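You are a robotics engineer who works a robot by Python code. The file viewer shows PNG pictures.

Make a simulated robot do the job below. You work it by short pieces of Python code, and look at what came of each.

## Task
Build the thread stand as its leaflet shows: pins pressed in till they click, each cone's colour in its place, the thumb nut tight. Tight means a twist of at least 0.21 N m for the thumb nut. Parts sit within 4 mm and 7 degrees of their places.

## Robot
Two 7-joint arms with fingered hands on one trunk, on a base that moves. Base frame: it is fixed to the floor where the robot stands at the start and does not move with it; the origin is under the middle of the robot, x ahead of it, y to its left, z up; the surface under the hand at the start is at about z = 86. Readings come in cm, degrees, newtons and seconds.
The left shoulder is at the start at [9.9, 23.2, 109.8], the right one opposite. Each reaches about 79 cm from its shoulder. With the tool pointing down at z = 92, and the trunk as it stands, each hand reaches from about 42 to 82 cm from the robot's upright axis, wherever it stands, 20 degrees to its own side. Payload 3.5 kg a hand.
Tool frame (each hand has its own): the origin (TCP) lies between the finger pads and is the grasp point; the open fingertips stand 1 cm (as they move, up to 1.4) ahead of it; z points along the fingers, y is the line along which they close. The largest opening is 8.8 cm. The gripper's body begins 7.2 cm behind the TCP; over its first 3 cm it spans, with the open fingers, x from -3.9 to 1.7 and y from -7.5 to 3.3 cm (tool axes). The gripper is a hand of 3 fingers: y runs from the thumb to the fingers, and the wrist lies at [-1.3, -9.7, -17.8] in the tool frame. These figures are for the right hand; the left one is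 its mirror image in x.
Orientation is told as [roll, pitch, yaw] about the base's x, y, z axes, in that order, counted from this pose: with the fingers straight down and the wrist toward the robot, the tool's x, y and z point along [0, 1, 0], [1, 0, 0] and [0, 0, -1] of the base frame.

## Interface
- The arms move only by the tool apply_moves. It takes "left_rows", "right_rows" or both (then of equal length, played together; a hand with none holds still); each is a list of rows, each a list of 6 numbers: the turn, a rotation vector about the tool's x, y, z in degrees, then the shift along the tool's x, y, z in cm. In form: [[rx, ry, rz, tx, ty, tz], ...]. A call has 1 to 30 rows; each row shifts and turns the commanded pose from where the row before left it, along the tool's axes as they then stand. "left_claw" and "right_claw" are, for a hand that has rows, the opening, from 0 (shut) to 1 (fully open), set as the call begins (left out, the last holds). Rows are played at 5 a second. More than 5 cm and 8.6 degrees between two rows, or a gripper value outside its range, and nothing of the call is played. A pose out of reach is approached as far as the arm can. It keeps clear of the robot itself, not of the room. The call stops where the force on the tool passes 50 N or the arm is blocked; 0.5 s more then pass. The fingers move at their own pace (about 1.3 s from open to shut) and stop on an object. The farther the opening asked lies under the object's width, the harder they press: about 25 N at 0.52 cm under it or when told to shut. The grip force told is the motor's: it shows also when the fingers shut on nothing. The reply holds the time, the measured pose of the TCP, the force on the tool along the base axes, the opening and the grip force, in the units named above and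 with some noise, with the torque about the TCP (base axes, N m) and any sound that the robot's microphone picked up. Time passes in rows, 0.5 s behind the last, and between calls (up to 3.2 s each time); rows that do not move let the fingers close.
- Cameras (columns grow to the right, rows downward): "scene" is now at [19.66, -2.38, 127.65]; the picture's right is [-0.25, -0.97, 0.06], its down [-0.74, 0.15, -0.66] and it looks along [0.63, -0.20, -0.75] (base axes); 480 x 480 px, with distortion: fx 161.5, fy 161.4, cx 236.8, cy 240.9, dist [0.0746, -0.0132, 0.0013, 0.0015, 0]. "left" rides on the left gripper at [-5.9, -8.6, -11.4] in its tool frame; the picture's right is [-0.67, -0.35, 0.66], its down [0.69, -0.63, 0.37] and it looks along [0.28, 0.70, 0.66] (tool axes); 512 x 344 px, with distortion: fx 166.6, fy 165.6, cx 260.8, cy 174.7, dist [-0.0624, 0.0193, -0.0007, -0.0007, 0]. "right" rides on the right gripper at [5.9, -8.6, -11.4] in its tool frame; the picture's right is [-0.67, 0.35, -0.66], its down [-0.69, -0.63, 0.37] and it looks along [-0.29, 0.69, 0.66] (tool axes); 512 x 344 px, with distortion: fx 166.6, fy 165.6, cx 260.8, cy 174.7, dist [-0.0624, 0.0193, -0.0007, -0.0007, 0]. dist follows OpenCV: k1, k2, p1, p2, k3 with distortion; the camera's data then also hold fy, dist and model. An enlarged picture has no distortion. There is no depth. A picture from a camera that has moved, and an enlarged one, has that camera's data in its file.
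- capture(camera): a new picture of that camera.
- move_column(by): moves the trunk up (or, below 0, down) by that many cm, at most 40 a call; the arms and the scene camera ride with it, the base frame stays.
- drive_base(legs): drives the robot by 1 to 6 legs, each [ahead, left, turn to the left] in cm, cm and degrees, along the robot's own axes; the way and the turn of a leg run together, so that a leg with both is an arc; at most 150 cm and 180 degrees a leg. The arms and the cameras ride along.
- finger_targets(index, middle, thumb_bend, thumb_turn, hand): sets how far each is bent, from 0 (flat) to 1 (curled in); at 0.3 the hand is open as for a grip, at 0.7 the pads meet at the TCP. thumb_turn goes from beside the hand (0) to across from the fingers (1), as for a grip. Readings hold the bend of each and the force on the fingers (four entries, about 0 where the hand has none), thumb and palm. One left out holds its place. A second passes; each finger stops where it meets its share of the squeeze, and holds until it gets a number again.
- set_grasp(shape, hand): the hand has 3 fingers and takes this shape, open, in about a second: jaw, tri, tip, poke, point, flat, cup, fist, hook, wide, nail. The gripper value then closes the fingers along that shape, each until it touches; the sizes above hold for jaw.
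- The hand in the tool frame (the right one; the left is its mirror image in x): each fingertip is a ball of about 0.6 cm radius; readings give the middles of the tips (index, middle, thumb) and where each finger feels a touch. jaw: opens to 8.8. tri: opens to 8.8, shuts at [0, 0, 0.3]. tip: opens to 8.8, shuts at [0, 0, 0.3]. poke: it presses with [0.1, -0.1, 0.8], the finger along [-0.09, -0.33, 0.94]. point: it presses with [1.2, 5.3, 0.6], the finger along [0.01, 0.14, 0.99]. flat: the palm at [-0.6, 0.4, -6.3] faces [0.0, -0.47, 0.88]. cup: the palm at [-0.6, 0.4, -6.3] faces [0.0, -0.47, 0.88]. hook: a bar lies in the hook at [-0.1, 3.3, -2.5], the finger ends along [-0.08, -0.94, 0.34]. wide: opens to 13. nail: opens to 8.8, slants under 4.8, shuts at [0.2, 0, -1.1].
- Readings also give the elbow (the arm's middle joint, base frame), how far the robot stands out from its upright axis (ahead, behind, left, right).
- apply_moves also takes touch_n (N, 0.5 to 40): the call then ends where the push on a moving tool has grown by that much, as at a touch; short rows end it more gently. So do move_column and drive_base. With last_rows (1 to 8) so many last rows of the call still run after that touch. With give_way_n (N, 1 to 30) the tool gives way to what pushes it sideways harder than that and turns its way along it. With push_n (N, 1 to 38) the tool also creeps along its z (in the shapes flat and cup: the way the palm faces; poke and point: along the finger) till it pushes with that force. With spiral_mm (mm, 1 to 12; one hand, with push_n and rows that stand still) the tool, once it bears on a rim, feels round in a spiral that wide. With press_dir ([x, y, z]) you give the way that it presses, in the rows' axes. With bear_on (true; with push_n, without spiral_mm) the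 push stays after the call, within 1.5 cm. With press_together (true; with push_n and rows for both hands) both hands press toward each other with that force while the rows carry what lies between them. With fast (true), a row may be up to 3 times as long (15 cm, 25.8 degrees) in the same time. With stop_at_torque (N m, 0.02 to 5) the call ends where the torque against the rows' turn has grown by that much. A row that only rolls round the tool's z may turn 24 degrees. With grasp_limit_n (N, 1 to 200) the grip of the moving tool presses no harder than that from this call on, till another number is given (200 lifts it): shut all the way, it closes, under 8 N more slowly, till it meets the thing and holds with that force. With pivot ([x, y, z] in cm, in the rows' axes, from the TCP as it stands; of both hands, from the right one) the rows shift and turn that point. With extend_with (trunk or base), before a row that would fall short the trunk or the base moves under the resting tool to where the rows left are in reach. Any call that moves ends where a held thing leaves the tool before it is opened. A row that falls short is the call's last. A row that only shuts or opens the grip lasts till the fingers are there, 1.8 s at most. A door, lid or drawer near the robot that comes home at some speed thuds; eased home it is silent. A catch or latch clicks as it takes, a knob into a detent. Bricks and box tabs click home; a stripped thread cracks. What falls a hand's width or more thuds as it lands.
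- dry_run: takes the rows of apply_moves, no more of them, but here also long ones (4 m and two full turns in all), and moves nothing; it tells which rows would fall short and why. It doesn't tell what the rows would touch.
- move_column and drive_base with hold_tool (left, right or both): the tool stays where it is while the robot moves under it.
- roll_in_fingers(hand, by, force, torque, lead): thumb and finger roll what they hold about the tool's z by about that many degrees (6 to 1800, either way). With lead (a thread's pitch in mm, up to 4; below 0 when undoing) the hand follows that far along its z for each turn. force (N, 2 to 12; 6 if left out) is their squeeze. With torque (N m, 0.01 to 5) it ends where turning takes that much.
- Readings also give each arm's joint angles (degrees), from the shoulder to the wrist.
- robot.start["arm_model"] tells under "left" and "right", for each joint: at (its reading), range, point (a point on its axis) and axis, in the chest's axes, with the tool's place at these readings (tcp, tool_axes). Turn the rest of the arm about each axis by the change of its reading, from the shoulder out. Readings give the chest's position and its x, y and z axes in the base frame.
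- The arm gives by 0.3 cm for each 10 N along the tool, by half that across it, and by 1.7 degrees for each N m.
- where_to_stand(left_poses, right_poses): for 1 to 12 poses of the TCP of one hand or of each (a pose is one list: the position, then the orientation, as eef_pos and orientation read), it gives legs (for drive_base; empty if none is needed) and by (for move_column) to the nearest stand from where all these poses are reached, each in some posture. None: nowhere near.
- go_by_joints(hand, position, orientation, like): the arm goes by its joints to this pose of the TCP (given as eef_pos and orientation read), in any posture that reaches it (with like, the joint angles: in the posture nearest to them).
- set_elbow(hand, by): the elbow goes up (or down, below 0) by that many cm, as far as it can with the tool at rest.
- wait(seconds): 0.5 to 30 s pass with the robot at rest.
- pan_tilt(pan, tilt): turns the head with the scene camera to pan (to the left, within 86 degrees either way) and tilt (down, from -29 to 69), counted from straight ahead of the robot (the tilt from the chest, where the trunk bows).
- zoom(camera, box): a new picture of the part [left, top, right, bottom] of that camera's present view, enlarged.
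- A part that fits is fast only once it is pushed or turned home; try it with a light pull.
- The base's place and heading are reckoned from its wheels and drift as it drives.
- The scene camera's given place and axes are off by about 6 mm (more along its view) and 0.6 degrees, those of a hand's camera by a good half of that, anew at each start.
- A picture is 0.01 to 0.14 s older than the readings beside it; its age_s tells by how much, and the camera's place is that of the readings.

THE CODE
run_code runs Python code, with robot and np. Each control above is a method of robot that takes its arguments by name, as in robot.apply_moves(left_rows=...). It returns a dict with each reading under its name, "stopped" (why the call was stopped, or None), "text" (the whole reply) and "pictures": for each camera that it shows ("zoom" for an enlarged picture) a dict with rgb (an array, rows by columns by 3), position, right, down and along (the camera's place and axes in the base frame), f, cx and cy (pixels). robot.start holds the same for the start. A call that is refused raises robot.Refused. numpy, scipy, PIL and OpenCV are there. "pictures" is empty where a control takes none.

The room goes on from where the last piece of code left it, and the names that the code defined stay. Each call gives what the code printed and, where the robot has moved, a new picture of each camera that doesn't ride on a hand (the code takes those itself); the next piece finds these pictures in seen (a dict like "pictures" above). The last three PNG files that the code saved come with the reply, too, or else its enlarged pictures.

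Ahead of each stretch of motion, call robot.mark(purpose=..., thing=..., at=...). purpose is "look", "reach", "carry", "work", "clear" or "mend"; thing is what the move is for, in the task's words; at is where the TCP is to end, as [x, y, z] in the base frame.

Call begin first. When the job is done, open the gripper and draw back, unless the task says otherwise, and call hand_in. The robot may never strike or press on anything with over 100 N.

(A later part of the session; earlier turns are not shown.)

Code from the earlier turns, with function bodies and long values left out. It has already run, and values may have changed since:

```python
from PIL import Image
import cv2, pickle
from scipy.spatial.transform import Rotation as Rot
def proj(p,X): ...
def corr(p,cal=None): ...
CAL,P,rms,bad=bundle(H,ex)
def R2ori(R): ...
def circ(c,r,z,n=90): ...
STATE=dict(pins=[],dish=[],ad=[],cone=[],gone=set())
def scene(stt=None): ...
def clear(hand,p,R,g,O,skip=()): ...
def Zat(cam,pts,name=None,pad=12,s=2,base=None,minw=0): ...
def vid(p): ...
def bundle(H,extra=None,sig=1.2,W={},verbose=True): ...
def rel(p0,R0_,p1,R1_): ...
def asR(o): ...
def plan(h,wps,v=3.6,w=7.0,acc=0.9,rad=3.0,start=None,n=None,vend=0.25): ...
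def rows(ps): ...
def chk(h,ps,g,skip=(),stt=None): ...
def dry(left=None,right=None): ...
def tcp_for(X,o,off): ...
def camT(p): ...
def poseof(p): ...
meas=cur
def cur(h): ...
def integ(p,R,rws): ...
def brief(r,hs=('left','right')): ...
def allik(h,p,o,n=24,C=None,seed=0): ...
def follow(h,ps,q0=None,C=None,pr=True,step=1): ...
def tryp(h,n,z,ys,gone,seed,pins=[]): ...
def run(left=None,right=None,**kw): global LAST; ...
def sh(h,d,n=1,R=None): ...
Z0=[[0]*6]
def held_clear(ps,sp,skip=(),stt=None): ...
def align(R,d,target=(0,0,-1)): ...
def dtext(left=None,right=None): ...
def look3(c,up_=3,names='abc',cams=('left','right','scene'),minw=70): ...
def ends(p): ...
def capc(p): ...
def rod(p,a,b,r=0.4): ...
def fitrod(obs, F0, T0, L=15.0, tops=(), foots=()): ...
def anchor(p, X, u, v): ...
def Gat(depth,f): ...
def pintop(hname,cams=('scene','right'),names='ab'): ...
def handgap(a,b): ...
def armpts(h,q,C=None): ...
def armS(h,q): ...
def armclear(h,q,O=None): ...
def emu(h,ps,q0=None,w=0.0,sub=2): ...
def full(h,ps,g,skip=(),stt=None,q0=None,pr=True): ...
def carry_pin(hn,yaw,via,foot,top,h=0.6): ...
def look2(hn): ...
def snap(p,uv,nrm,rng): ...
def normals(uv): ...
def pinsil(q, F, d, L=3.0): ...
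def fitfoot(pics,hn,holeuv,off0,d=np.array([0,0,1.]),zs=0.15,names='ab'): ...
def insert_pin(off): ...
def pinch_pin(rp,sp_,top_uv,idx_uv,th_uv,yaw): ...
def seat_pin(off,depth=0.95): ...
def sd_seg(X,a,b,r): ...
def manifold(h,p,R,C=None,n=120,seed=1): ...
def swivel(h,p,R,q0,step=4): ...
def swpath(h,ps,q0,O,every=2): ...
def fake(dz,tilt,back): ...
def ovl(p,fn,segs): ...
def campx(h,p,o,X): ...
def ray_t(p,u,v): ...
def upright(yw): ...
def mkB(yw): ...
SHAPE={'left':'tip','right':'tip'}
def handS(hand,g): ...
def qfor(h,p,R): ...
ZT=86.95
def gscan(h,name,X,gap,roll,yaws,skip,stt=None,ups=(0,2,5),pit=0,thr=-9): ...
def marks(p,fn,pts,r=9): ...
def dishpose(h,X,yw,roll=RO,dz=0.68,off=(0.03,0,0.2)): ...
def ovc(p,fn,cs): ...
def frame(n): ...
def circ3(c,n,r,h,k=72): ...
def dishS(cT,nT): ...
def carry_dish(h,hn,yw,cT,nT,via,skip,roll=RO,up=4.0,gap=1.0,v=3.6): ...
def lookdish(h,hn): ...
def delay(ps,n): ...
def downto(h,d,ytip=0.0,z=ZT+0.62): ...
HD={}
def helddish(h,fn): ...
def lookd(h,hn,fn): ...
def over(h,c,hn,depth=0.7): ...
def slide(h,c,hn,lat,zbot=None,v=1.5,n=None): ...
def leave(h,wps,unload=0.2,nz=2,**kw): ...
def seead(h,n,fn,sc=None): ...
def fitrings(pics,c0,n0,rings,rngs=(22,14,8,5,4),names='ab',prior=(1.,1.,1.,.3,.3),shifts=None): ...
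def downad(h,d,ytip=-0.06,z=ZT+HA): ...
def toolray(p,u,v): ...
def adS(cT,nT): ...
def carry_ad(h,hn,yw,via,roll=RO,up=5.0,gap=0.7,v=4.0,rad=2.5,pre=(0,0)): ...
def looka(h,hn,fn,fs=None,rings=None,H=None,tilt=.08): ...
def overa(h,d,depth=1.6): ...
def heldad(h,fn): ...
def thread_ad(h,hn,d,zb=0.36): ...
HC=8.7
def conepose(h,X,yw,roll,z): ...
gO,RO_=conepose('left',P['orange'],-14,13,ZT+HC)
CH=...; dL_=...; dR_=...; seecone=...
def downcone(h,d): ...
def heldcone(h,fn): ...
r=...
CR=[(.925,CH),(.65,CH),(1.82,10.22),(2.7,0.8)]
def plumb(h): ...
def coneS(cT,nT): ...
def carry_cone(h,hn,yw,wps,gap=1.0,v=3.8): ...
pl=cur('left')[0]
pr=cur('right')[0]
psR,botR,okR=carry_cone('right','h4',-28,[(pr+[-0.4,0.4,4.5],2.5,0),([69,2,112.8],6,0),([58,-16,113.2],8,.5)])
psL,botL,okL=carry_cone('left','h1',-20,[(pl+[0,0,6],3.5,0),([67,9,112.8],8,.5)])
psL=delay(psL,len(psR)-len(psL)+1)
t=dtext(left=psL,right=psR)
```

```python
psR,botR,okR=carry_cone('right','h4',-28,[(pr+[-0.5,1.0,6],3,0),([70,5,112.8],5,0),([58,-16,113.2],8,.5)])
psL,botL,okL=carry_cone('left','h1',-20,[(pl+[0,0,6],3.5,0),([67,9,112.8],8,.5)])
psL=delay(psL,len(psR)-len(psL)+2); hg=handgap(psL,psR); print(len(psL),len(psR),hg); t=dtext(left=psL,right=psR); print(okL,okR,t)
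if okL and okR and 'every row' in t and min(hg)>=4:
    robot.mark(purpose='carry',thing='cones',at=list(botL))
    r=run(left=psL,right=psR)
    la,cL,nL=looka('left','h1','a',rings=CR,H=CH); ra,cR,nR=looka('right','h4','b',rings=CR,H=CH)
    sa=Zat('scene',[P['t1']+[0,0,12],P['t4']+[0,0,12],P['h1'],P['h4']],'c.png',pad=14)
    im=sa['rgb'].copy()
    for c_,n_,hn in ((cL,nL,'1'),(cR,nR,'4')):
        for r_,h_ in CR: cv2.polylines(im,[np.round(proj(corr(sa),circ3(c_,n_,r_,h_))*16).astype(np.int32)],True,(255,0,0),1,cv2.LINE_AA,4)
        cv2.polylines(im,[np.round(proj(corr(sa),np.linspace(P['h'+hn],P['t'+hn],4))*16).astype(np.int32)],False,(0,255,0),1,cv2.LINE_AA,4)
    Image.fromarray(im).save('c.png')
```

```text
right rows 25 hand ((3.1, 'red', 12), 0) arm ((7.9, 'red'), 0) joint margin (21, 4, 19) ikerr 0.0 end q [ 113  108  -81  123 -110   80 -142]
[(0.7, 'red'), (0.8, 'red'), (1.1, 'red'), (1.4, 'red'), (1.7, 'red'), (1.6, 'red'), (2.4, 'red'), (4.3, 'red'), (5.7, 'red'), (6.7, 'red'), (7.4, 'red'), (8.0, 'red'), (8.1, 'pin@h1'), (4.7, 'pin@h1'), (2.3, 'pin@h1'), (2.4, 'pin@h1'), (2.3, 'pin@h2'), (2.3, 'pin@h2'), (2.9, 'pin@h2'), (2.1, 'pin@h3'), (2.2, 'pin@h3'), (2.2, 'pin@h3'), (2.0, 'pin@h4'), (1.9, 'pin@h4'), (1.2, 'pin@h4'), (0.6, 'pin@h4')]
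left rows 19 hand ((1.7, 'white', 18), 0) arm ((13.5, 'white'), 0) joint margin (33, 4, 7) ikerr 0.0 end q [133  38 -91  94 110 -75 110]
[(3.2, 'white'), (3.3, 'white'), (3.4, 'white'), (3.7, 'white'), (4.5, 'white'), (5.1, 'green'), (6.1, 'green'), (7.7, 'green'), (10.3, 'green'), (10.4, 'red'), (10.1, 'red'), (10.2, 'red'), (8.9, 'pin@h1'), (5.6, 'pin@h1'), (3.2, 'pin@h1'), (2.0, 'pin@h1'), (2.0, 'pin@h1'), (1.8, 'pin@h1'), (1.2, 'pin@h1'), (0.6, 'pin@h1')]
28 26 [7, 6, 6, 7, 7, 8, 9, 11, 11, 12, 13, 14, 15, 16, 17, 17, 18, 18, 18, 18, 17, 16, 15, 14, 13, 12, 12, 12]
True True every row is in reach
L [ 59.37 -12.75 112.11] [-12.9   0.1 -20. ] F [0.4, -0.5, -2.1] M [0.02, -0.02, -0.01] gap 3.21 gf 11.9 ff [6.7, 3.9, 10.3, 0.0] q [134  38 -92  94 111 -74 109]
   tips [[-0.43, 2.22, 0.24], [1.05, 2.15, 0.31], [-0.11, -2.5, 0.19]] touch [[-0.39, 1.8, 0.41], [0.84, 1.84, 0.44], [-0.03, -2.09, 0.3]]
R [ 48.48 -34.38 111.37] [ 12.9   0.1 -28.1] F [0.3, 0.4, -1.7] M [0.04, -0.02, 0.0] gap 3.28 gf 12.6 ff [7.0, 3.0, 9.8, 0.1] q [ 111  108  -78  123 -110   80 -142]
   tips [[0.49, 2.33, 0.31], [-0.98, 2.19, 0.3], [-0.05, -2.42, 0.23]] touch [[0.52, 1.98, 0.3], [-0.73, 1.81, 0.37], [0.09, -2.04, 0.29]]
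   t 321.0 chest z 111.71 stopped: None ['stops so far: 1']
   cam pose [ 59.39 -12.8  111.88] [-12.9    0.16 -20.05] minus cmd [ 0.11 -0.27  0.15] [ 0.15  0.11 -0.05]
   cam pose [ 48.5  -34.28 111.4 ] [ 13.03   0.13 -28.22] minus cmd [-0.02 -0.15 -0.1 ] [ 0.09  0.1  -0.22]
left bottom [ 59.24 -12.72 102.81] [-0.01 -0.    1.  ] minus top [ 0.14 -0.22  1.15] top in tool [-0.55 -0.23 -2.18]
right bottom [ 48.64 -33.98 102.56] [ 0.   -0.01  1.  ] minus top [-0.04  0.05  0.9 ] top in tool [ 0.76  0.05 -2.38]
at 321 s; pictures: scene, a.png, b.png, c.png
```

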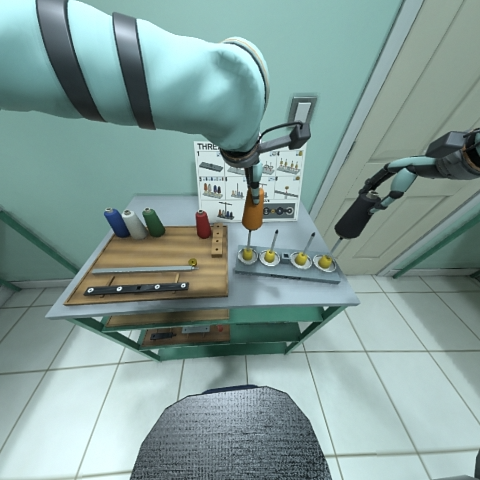

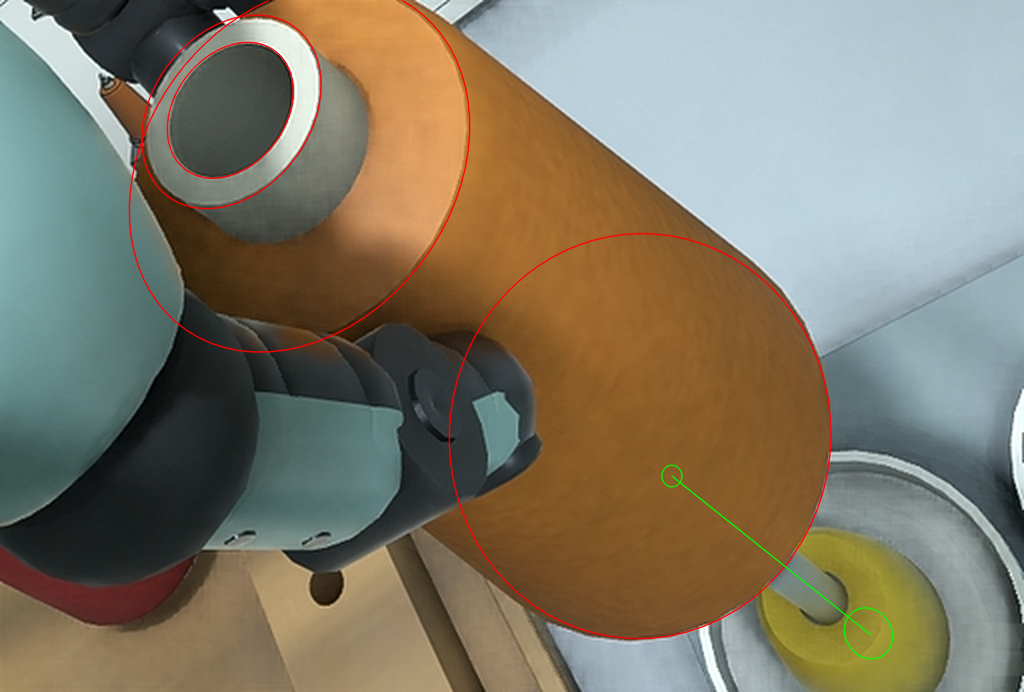

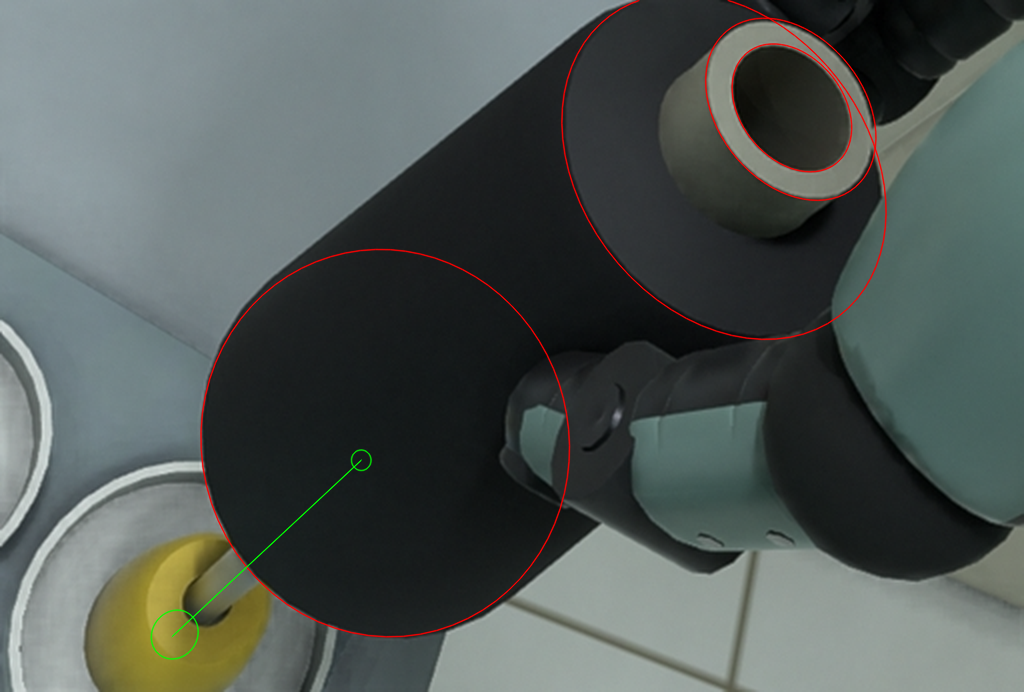

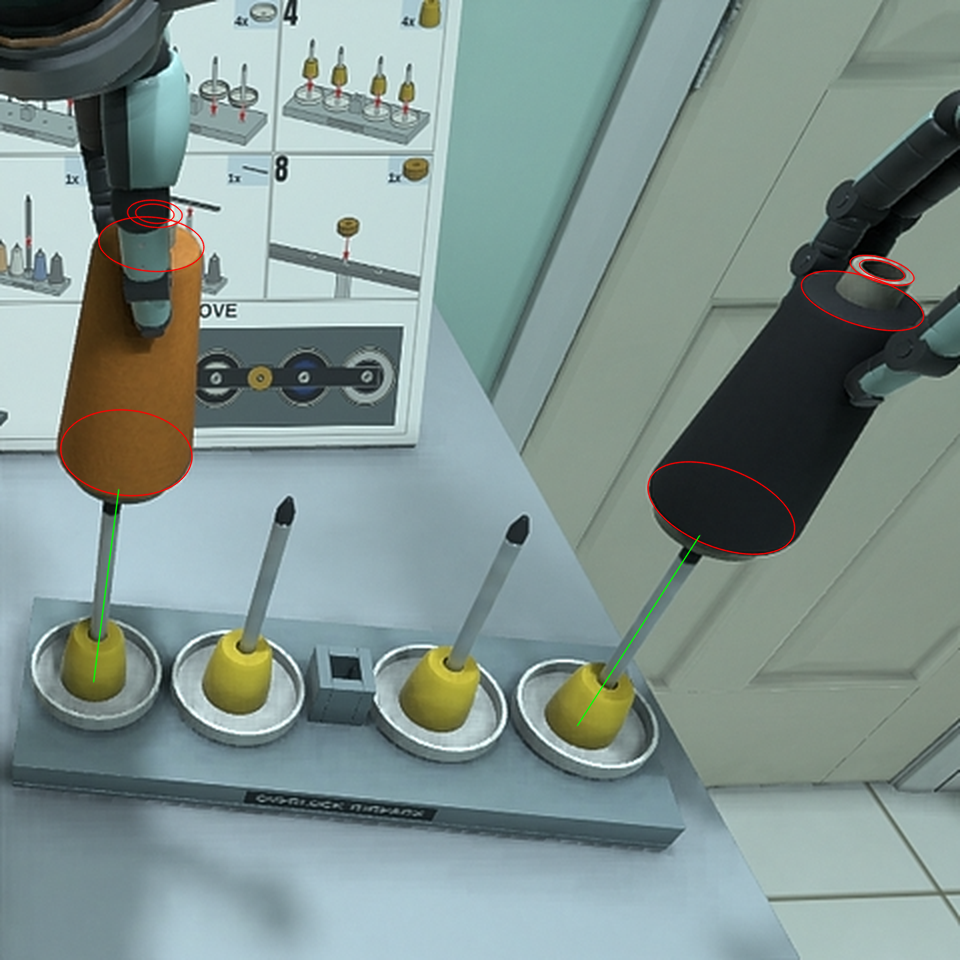

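```python
P['t1']=np.array([59.15,-12.38,101.66])
def lowercone(h,c,hn,zb=93.0,n=None):
    p0,R0_=cur(h); mid=(P['t'+hn[1]]*.6+P[hn]*.4); d=mid-c
    return plan(h,[(p0+[d[0],d[1],-1.0],R0_,.5),(p0+[d[0],d[1],zb-c[2]],R0_)],v=1.8,acc=.5,vend=.5,n=n)
robot.mark(purpose='carry',thing='cones',at=list(botL))
r=run(left=lowercone('left',cL,'h1',n=8),right=lowercone('right',cR,'h4',n=8))
if not r['stopped']:
    r=run(left=sh('left',[0,0,-3],6)+sh('left',[0,0,-1.6],6),right=sh('right',[0,0,-3],6)+sh('right',[0,0,-1.6],6),touch_n=4)
    for h in ('left','right'):
        pm,Rm=meas(h); print(h,pm+Rm@HD[h][0])
    sa=Zat('scene',[P['t1']+[0,0,3],P['t4']+[0,0,3],P['h1'],P['h4']],'c.png',pad=14)
```

```text
L [ 59.18 -12.14 102.4 ] [-13.    0.2 -20. ] F [-0.6, 0.1, -1.4] M [0.02, -0.02, -0.02] gap 3.25 gf 12.1 ff [7.3, 4.1, 11.0, 0.0] q [128  36 -98 102  95 -66 120]
   tips [[-0.5, 2.15, 0.29], [0.86, 2.23, 0.39], [0.06, -2.45, 0.21]] touch [[-0.57, 1.78, 0.31], [0.78, 1.82, 0.45], [0.02, -2.09, 0.26]]
R [ 48.42 -34.27 101.76] [ 12.9   0.1 -28.1] F [0.2, 1.0, -2.3] M [-0.02, 0.02, -0.03] gap 3.28 gf 12.9 ff [7.5, 3.9, 10.4, 0.0] q [  99  109  -83  131 -120   63 -127]
   tips [[0.49, 2.33, 0.31], [-0.94, 2.15, 0.29], [-0.05, -2.33, 0.16]] touch [[0.53, 1.98, 0.49], [-0.74, 1.78, 0.43], [-0.01, -2.05, 0.34]]
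   t 323.7 chest z 111.68 stopped: None ['stops so far: 1']
   cam pose [ 59.34 -12.05 102.18] [-12.93   0.21 -20.09] minus cmd [0.14 0.11 0.26] [ 0.14  0.17 -0.09]
   cam pose [ 48.35 -34.28 101.85] [ 13.05   0.12 -28.13] minus cmd [-0.16 -0.01 -0.09] [ 0.11  0.08 -0.13]
L [ 59.31 -12.4   98.1 ] [-12.9   0.2 -20. ] F [0.1, -0.4, 0.2] M [-0.01, -0.01, 0.02] gap 3.25 gf 11.4 ff [7.3, 4.0, 11.0, 0.0] q [ 123   34 -100  102   88  -64  124]
   tips [[-0.66, 2.04, 0.32], [0.86, 2.16, 0.35], [-0.11, -2.55, 0.36]] touch [[-0.5, 1.77, 0.32], [0.73, 1.81, 0.52], [-0.23, -2.18, 0.25]]
R [ 48.53 -34.32  97.8 ] [ 12.9   0.1 -28.1] F [-0.6, 0.6, -0.2] M [0.01, 0.0, -0.03] gap 3.33 gf 12.0 ff [7.4, 3.8, 10.5, 0.0] q [  93  107  -86  132 -127   57 -119]
   tips [[0.49, 2.33, 0.31], [-0.94, 2.15, 0.29], [0.03, -2.43, 0.23]] touch [[0.48, 1.93, 0.45], [-0.76, 1.82, 0.4], [0.03, -1.97, 0.33]]
   t 326.7 chest z 111.68 stopped: stopped in row 12 (left hand): the force on the tool changed by as much as was asked; the commanded pose now lies on the row's line, as far along as the tool got ['stops so far: 1', "stopped in row 12 (left hand): the force on the tool changed by as much as was asked; the commanded pose now lies on the row's line, as far along as the tool got"]
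   cam pose [ 59.24 -12.32  97.94] [-12.93   0.3  -20.03] minus cmd [ 0.03 -0.17  0.61] [ 0.17  0.25 -0.03]
   cam pose [ 48.57 -34.2   97.85] [ 13.11   0.14 -28.15] minus cmd [0.06 0.07 0.51] [ 0.16  0.07 -0.15]
left [ 59.02 -12.27  88.87]
right [ 48.71 -34.08  89.01]
at 327 s; pictures: scene, c.png
```

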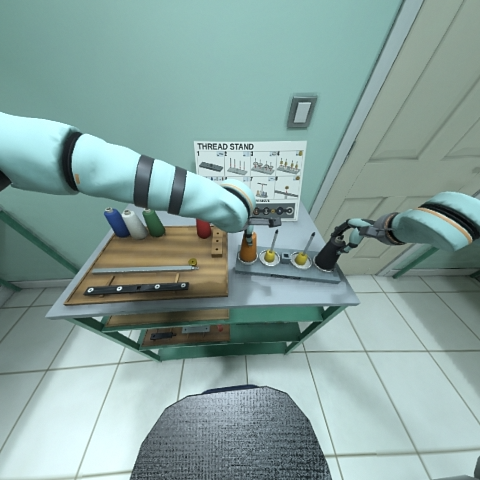

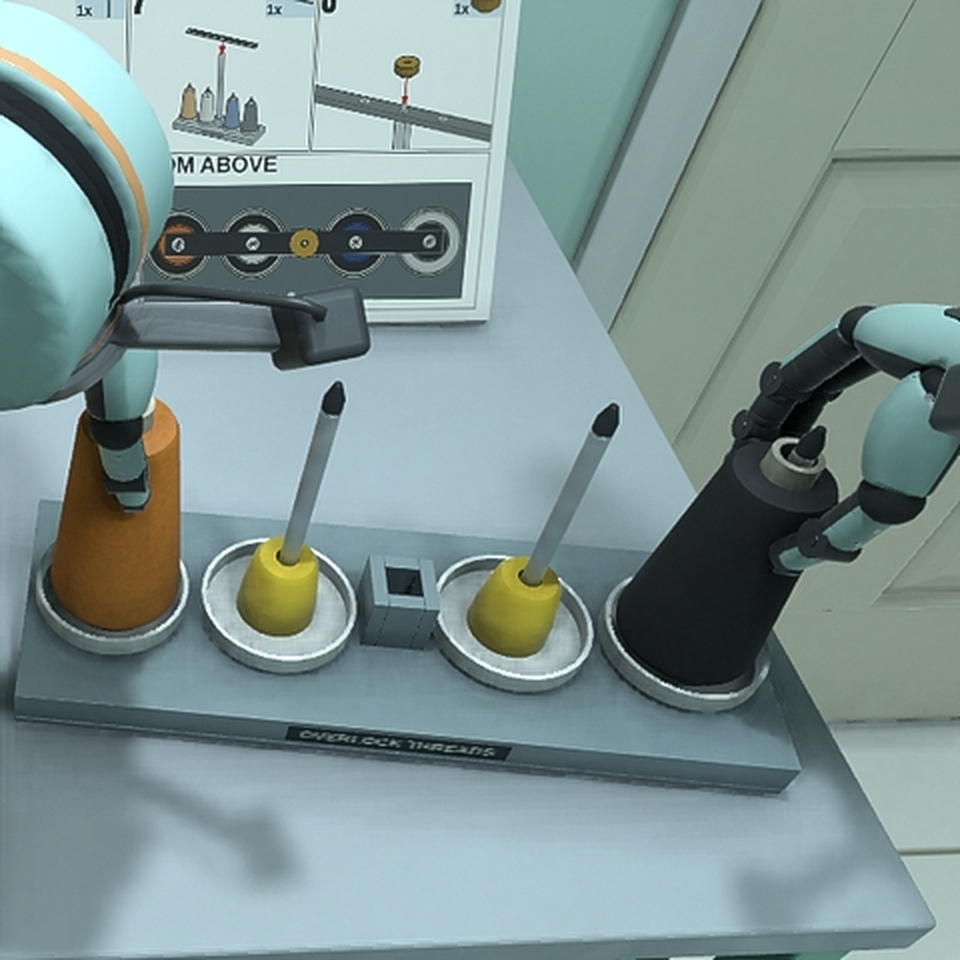

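```python
STATE['cone']=['h1','h4']
pl,Rl=cur('left'); pr,Rr=cur('right')
gW,RW=conepose('left',P['white'],-18,10,ZT+HC); WR=([48,-48,109],[25,0,-40])
psL=leave('left',[(pl+[0,0,8.5],Rl,3),([72,6,108],[-12,0,-19],10),(gW+[-.5,0,9],RW,4),(gW+[0,0,4.4],RW)],v=4.3,acc=1.1,unload=0.0)
psR=leave('right',[(pr+[0,0,9],Rr,3),WR],v=3.2,acc=.9,unload=0.0)
a=full('left',psL+[(gW,RW)],5.6,skip=('white','cone@h1')); b=full('right',psR,5.6,skip=('cone@h4',)); print([clear('left',p,R,5.6,scene())[0] for p,R in psL],[clear('right',p,R,5.6,scene())[0] for p,R in psR]); t=dtext(left=psL,right=psR); print(t,campx('right',*WR,P['sock']))
if 'every row' in t and a['hand']>.5 and b['hand']>.5:
    robot.mark(purpose='reach',thing='white cone',at=list(gW))
    r=run(left=psL,right=psR,left_claw=0.64,right_claw=0.64)
    dL_=seecone('left','white','a')
    sa=Zat('scene',[P['t1']+[0,0,3],P['t4']+[0,0,3],P['h1'],P['h4']],'c.png',pad=14)
```

```text
left rows 21 hand ((1.4, 'pin@h1', 33), 0) arm ((7.8, 'pin@h1'), 0) joint margin (40, 1, 6) ikerr 0.0 end q [ 99  74 -94  82 108 -46  44]
right rows 14 hand ((1.4, 'pin@h4', 33), 0) arm ((7.6, 'pin@h4'), 0) joint margin (12, 4, 0) ikerr 0.0 end q [ 101  117  -84  106  -94   59 -149]
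[0.7, 0.7, 0.7, 0.8, 1.6, 2.6, 3.8, 4.7, 6.0, 8.8, 9.1, 8.6, 9.1, 10.6, 8.1, 6.6, 6.3, 5.3, 3.8, 2.7, 2.2] [0.7, 0.7, 0.7, 0.8, 1.2, 2.4, 3.4, 4.4, 5.1, 6.1, 7.7, 9.6, 11.2, 12.2, 12.7]
every row is in reach (array([ 15., 261.]), array([ 41.8, -42.1, 121.8]))
L [ 83.05  21.22 100.44] [-10.   -0.3 -17.8] F [-0.1, -0.1, 0.3] M [0.04, 0.01, -0.02] gap 5.59 gf 0.0 ff [0.0, 0.0, 0.0, 0.0] q [102  76 -91  82 111 -53  45]
   tips [[-0.48, 3.43, 0.3], [0.93, 3.37, 0.42], [-0.04, -3.49, 0.34]] touch None
R [ 47.93 -48.13 109.01] [ 24.9  -0.1 -39.9] F [-0.3, -0.4, 1.2] M [0.03, 0.0, -0.02] gap 5.54 gf 0.1 ff [0.0, 0.1, 0.0, 0.1] q [  96  117  -80  106  -92   58 -150]
   tips [[0.53, 3.42, 0.33], [-0.89, 3.43, 0.3], [0.03, -3.52, 0.22]] touch None
   t 332.7 chest z 111.6 stopped: None ['stops so far: 1']
   cam pose [ 83.21  21.26 100.43] [ -9.96  -0.24 -17.7 ] minus cmd [-0.   -0.01  0.07] [-0.04 -0.24  0.3 ]
   cam pose [ 48.   -48.04 108.95] [ 24.75  -0.05 -39.8 ] minus cmd [-0.   -0.04 -0.05] [-0.23  0.12  0.2 ]
white [ 0.22 -0.02 -0.  ] [0. 0. 1.]
at 333 s; pictures: scene, a.png, c.png
```

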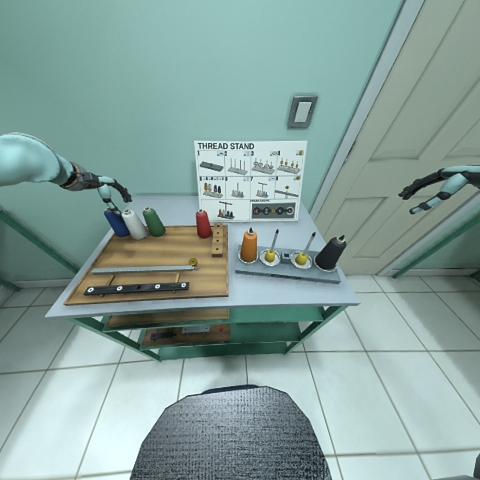

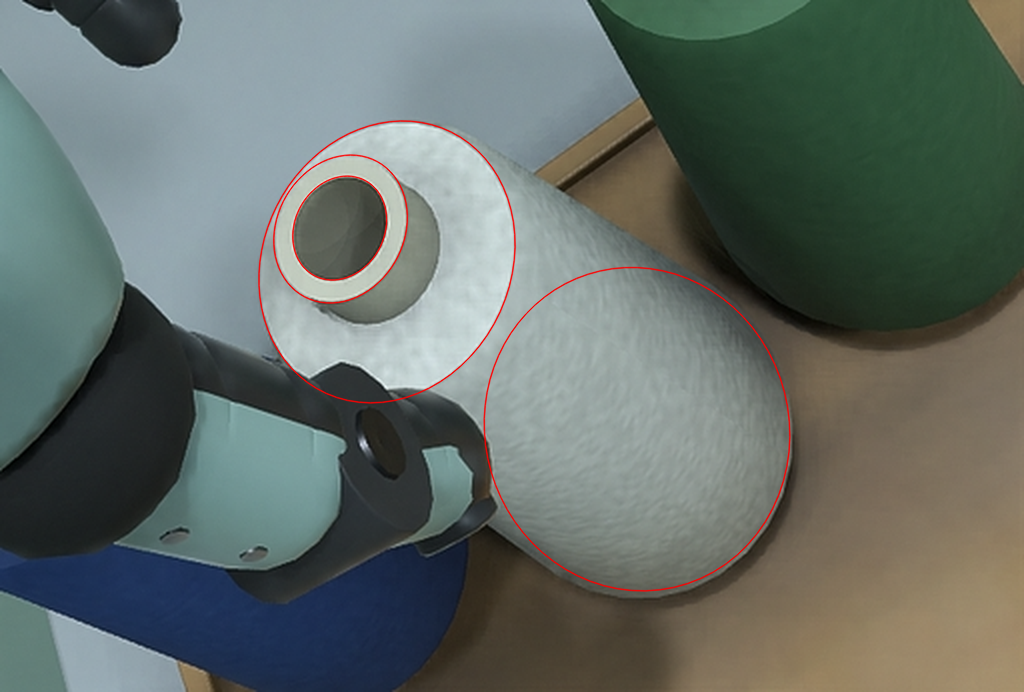

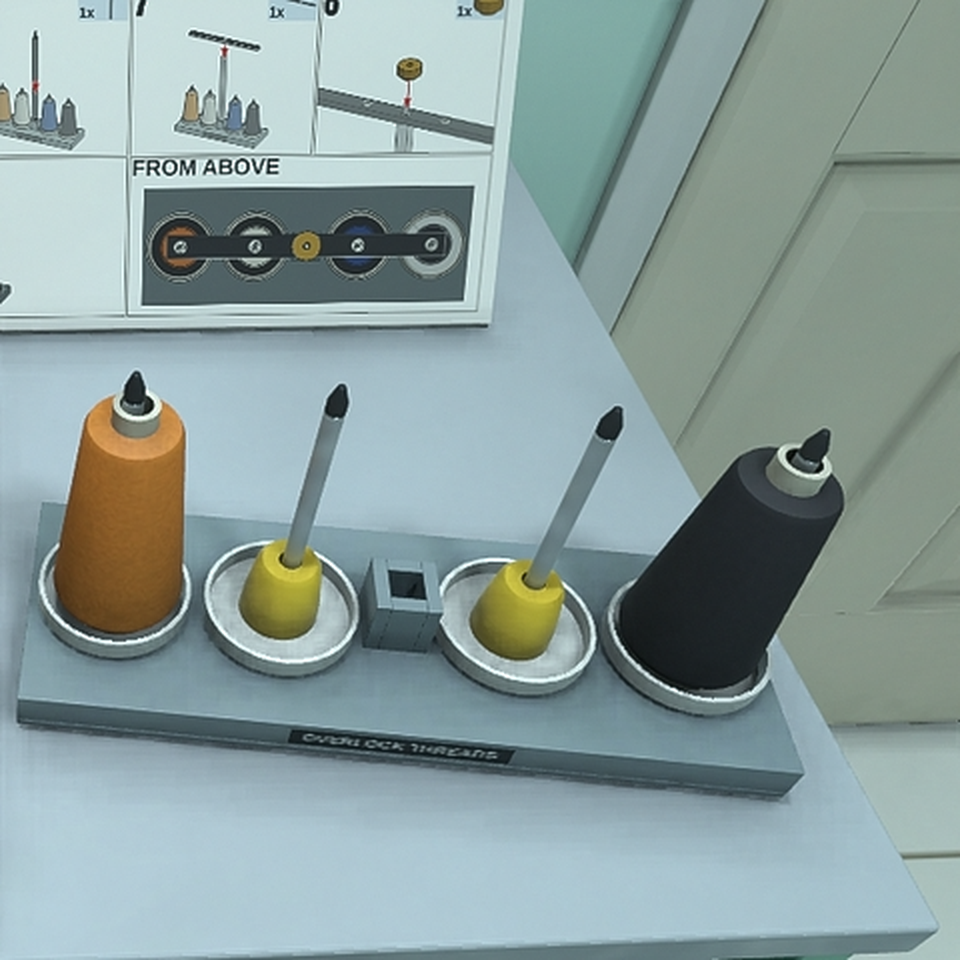

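```python
r=run(left=downcone('left',dL_))
if not r['stopped']:
    r=run(left=Z0,left_claw=0.3,grasp_limit_n=12)
    heldcone('left','a'); STATE['gone'].add('white')
    pl=cur('left')[0]
    psL,botL,okL=carry_cone('left','h2',-25,[(pl+[-.6,.3,6],3,0),([72,16,113],6,.2),([62,-4,113.2],6,.6)]); t=dtext(left=psL); print(okL,t)
```

```text
L [83.45 21.29 96.17] [-10.   -0.3 -17.8] F [-0.3, 0.8, -0.2] M [0.0, 0.0, 0.01] gap 5.59 gf 0.0 ff [0.0, 0.0, 0.1, 0.1] q [ 98  74 -93  82 107 -47  44]
   tips [[-0.48, 3.43, 0.3], [0.93, 3.37, 0.42], [-0.04, -3.49, 0.34]] touch None
   t 334.4 chest z 111.61 stopped: None ['stops so far: 1']
   cam pose [83.41 21.34 95.99] [-10.07  -0.16 -17.8 ] minus cmd [0.02 0.06 0.03] [-0.12 -0.13  0.2 ]
L [83.47 21.27 96.2 ] [-10.   -0.3 -17.8] F [0.43, -0.07, 0.06] M [-0.01, -0.04, 0.01] gap 3.24 gf 12.0 ff [7.6, 3.5, 10.7, 0.1] q [ 98  74 -93  82 107 -47  44]
   tips [[-0.6, 2.2, 0.32], [0.97, 2.2, 0.41], [-0.02, -2.45, 0.34]] touch [[-0.58, 1.74, 0.39], [0.69, 1.82, 0.41], [0.0, -2.13, 0.28]]
   t 335.8 chest z 111.61 stopped: None ['stops so far: 1']
   cam pose [83.43 21.32 96.02] [-10.07  -0.21 -17.8 ] minus cmd [0.04 0.04 0.06] [-0.13 -0.18  0.2 ]
left [83.24 21.35 98.23] [ 0. -0.  1.] (array([ 1.56, -0.28,  8.98]), array([-0.17,  0.01, -0.98])) axis at tips [ 0.02 -0.2   0.3 ]
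left rows 24 hand ((2.6, 'blue', 13), 0) arm ((8.8, 'blue'), 0) joint margin (33, 1, 21) ikerr 0.0 end q [136  25 -91  81 114 -75 104]
[(0.6, 'blue'), (0.7, 'blue'), (0.8, 'blue'), (1.1, 'blue'), (1.1, 'green'), (1.0, 'green'), (1.2, 'green'), (2.8, 'green'), (5.4, 'green'), (7.6, 'green'), (9.6, 'green'), (11.5, 'green'), (10.6, 'red'), (9.9, 'red'), (10.1, 'red'), (8.6, 'pin@h1'), (5.2, 'pin@h1'), (2.5, 'pin@h1'), (2.1, 'pin@h1'), (2.0, 'pin@h1'), (2.0, 'pin@h2'), (2.0, 'pin@h2'), (1.8, 'pin@h2'), (1.2, 'pin@h2'), (0.6, 'pin@h2')]
True every row is in reach
at 336 s; pictures: scene, a.png
```

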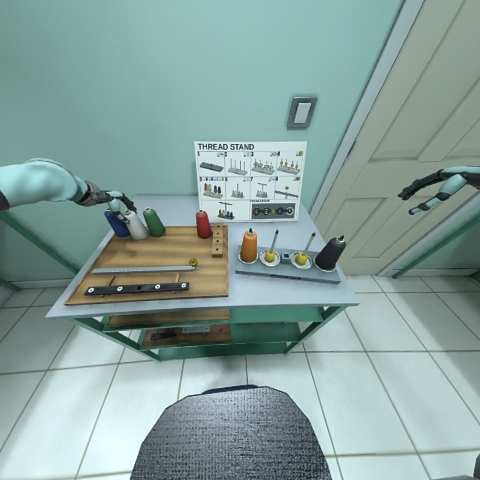

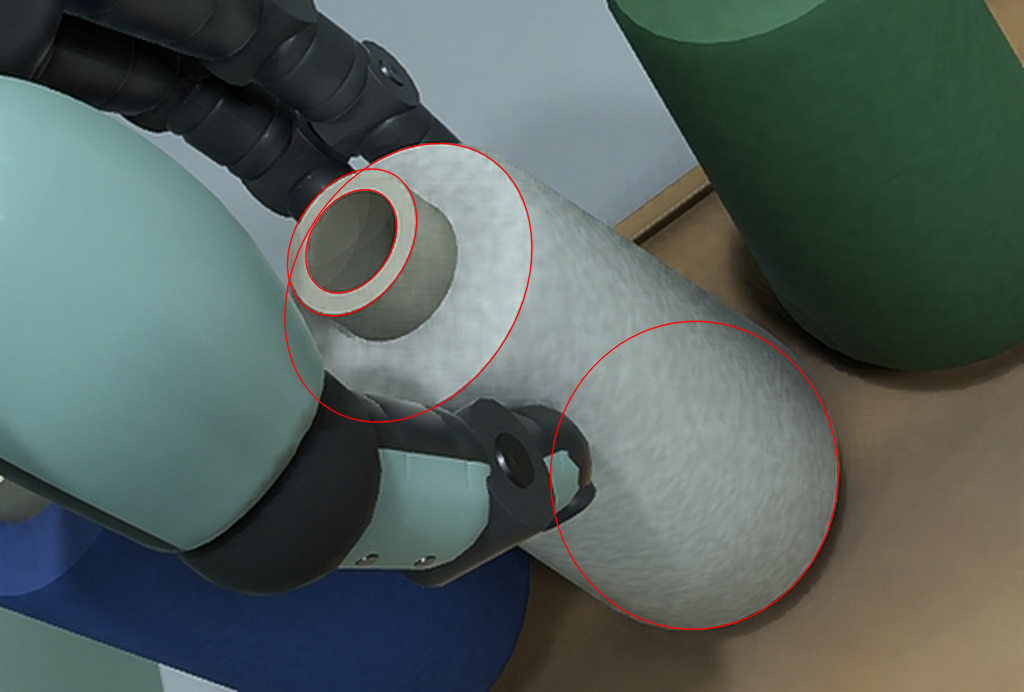

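```python
psL,botL,okL=carry_cone('left','h2',-25,[(pl+[-.8,.45,6],3,0),([72,18,113],6,.2),([62,-4,113.2],6,.6)])
robot.mark(purpose='carry',thing='white cone',at=list(botL))
r=run(left=psL)
la,cL,nL=looka('left','h2','a','b',rings=CR,H=CH)
```

```text
left rows 24 hand ((2.6, 'blue', 13), 0) arm ((8.8, 'blue'), 0) joint margin (34, 1, 19) ikerr 0.0 end q [136  25 -91  81 114 -75 104]
[(0.6, 'blue'), (0.7, 'blue'), (0.8, 'blue'), (1.0, 'blue'), (1.3, 'green'), (1.5, 'green'), (2.1, 'green'), (4.1, 'green'), (6.5, 'green'), (8.3, 'green'), (9.9, 'green'), (11.4, 'green'), (11.3, 'red'), (10.3, 'red'), (10.2, 'red'), (9.2, 'cone@h1'), (5.7, 'pin@h1'), (2.7, 'pin@h1'), (2.1, 'pin@h1'), (2.0, 'pin@h1'), (2.0, 'pin@h2'), (2.0, 'pin@h2'), (1.8, 'pin@h2'), (1.2, 'pin@h2'), (0.6, 'pin@h2')]
L [ 56.21 -19.09 111.87] [ -9.9  -0.2 -25.1] F [-0.4, 0.1, -1.7] M [-0.01, 0.02, 0.01] gap 3.17 gf 11.6 ff [7.2, 3.2, 10.5, 0.1] q [136  26 -91  82 114 -75 104]
   tips [[-0.59, 2.06, 0.49], [1.02, 2.17, 0.37], [-0.02, -2.45, 0.34]] touch [[-0.53, 1.81, 0.44], [0.68, 1.77, 0.35], [-0.03, -2.07, 0.28]]
   t 341.6 chest z 111.76 stopped: None ['stops so far: 1']
   cam pose [ 56.26 -19.14 111.7 ] [ -9.93  -0.08 -25.02] minus cmd [-0.08  0.08 -0.08] [ 0.03 -0.1  -0.02]
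left bottom [ 55.9  -19.08 102.58] [0.01 0.   1.  ] minus top [-0.18  0.04  0.92] top in tool [-0.4  -0.21 -2.17]
at 342 s; pictures: scene, a.png, b.png
```

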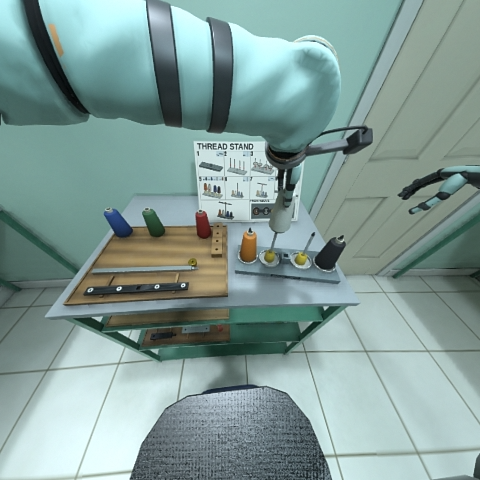

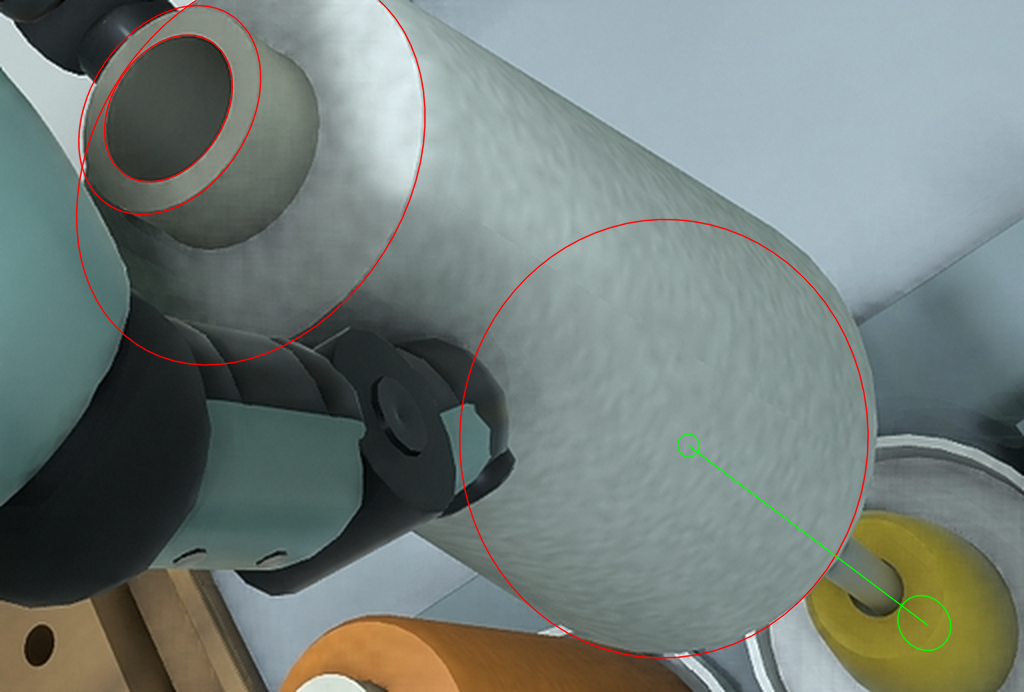

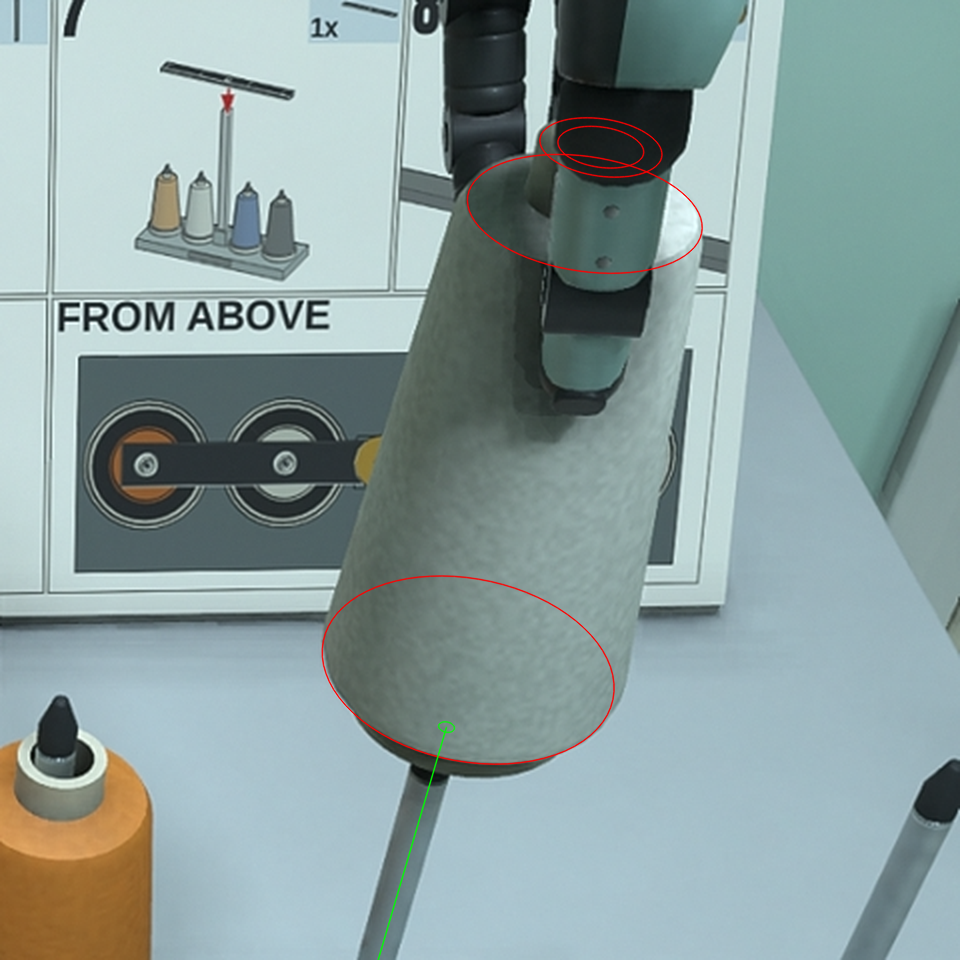

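```python
def seatcone(h,c,hn):
    r=run(**{h:lowercone(h,c,hn,zb=91.6,n=8)})
    if r['stopped']: return False
    r=run(**{h:sh(h,[0,0,-2],4)+sh(h,[0,0,-1.2],5)},touch_n=4)
    pm,Rm=meas(h); b=pm+Rm@HD[h][0]; print('bottom',b); return b[2]<89.15
ok=seatcone('left',np.array([55.95,-19.12,102.58]),'h2')
if ok:
    STATE['cone']=['h1','h2','h4']; pl,Rl=cur('left')
    gU,RU=conepose('left',P['blue'],-22,12,ZT+HC)
    psL=leave('left',[(pl+[0,0,8.5],Rl,2.6),([71,6,108],[-12,0,-22],10),(gU+[-.5,0,9],RU,4),(gU+[0,0,4.4],RU)],v=4.5,acc=1.1,unload=0.0)
    a=full('left',psL+[(gU,RU)],5.6,skip=('blue','cone@h2')); t=dtext(left=psL); print(t,[clear('left',p,R,5.6,scene())[0] for p,R in psL])
    if 'every row' in t and a['hand']>.5:
        robot.mark(purpose='reach',thing='blue cone',at=list(gU))
        r=run(left=psL,left_claw=0.64)
        dL_=seecone('left','blue','a')
        sa=Zat('scene',[P['t1']+[0,0,3],P['t4']+[0,0,3],P['h1'],P['h4']],'c.png',pad=14)
```

```text
L [ 56.17 -19.27 100.85] [-10.   -0.2 -25.1] F [0.2, 0.1, -2.0] M [-0.02, 0.0, -0.01] gap 3.21 gf 12.0 ff [7.9, 4.1, 11.0, 0.0] q [129  22 -98  89  98 -66 115]
   tips [[-0.49, 2.06, 0.29], [0.84, 2.15, 0.33], [-0.02, -2.45, 0.34]] touch [[-0.45, 1.84, 0.43], [0.73, 1.77, 0.37], [-0.05, -2.09, 0.3]]
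   t 343.6 chest z 111.5 stopped: None ['stops so far: 1']
   cam pose [ 56.33 -19.06 100.75] [ -9.96  -0.19 -25.06] minus cmd [-0.13  0.03 -0.05] [-0.04 -0.19 -0.06]
L [ 56.32 -19.11  98.06] [ -9.9  -0.2 -25.1] F [-0.2, -0.4, -0.6] M [0.02, -0.04, -0.03] gap 3.27 gf 12.0 ff [8.4, 3.4, 11.5, 0.0] q [126  21 -99  90  93 -64 117]
   tips [[-0.49, 2.06, 0.29], [0.84, 2.15, 0.33], [-0.01, -2.49, 0.18]] touch [[-0.53, 1.82, 0.43], [0.69, 1.88, 0.48], [0.04, -2.11, 0.31]]
   t 346.2 chest z 111.51 stopped: stopped in row 9 (left hand): the force on the tool changed by as much as was asked; the commanded pose now lies on the row's line, as far along as the tool got ['stops so far: 1', "stopped in row 9 (left hand): the force on the tool changed by as much as was asked; the commanded pose now lies on the row's line, as far along as the tool got"]
   cam pose [ 56.44 -18.98  97.91] [ -9.91  -0.23 -24.94] minus cmd [-0.01  0.1   0.31] [-0.01 -0.25  0.06]
bottom [ 56.22 -18.89  88.79]
left rows 24 hand ((1.0, 'pin@h2', 33), 0) arm ((7.5, 'pin@h2'), 0) joint margin (34, 5, 21) ikerr 0.0 end q [ 93  74 -88  67 127 -51  18]
every row is in reach [0.3, 0.3, 0.3, 0.4, 1.4, 2.3, 3.5, 4.5, 4.9, 4.4, 6.3, 9.7, 9.1, 8.9, 9.7, 10.1, 7.7, 6.7, 7.1, 6.4, 5.2, 3.8, 2.6, 2.3]
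L [ 86.1   26.56 100.29] [-12.1  -0.3 -22.1] F [-0.7, 1.1, 0.3] M [0.01, 0.03, -0.01] gap 5.75 gf 0.0 ff [0.1, 0.0, 0.1, 0.0] q [ 96  75 -86  67 129 -56  20]
   tips [[-0.53, 3.42, 0.45], [1.02, 3.39, 0.37], [-0.06, -3.53, 0.37]] touch None
   t 352.7 chest z 111.63 stopped: None ['stops so far: 1']
   cam pose [ 86.25  26.65 100.14] [-12.19  -0.24 -22.13] minus cmd [ 0.13  0.06 -0.22] [-0.26 -0.15 -0.13]
blue [ 0.24  0.1  -0.  ] [0. 0. 1.]
at 353 s; pictures: scene, a.png, c.png
```

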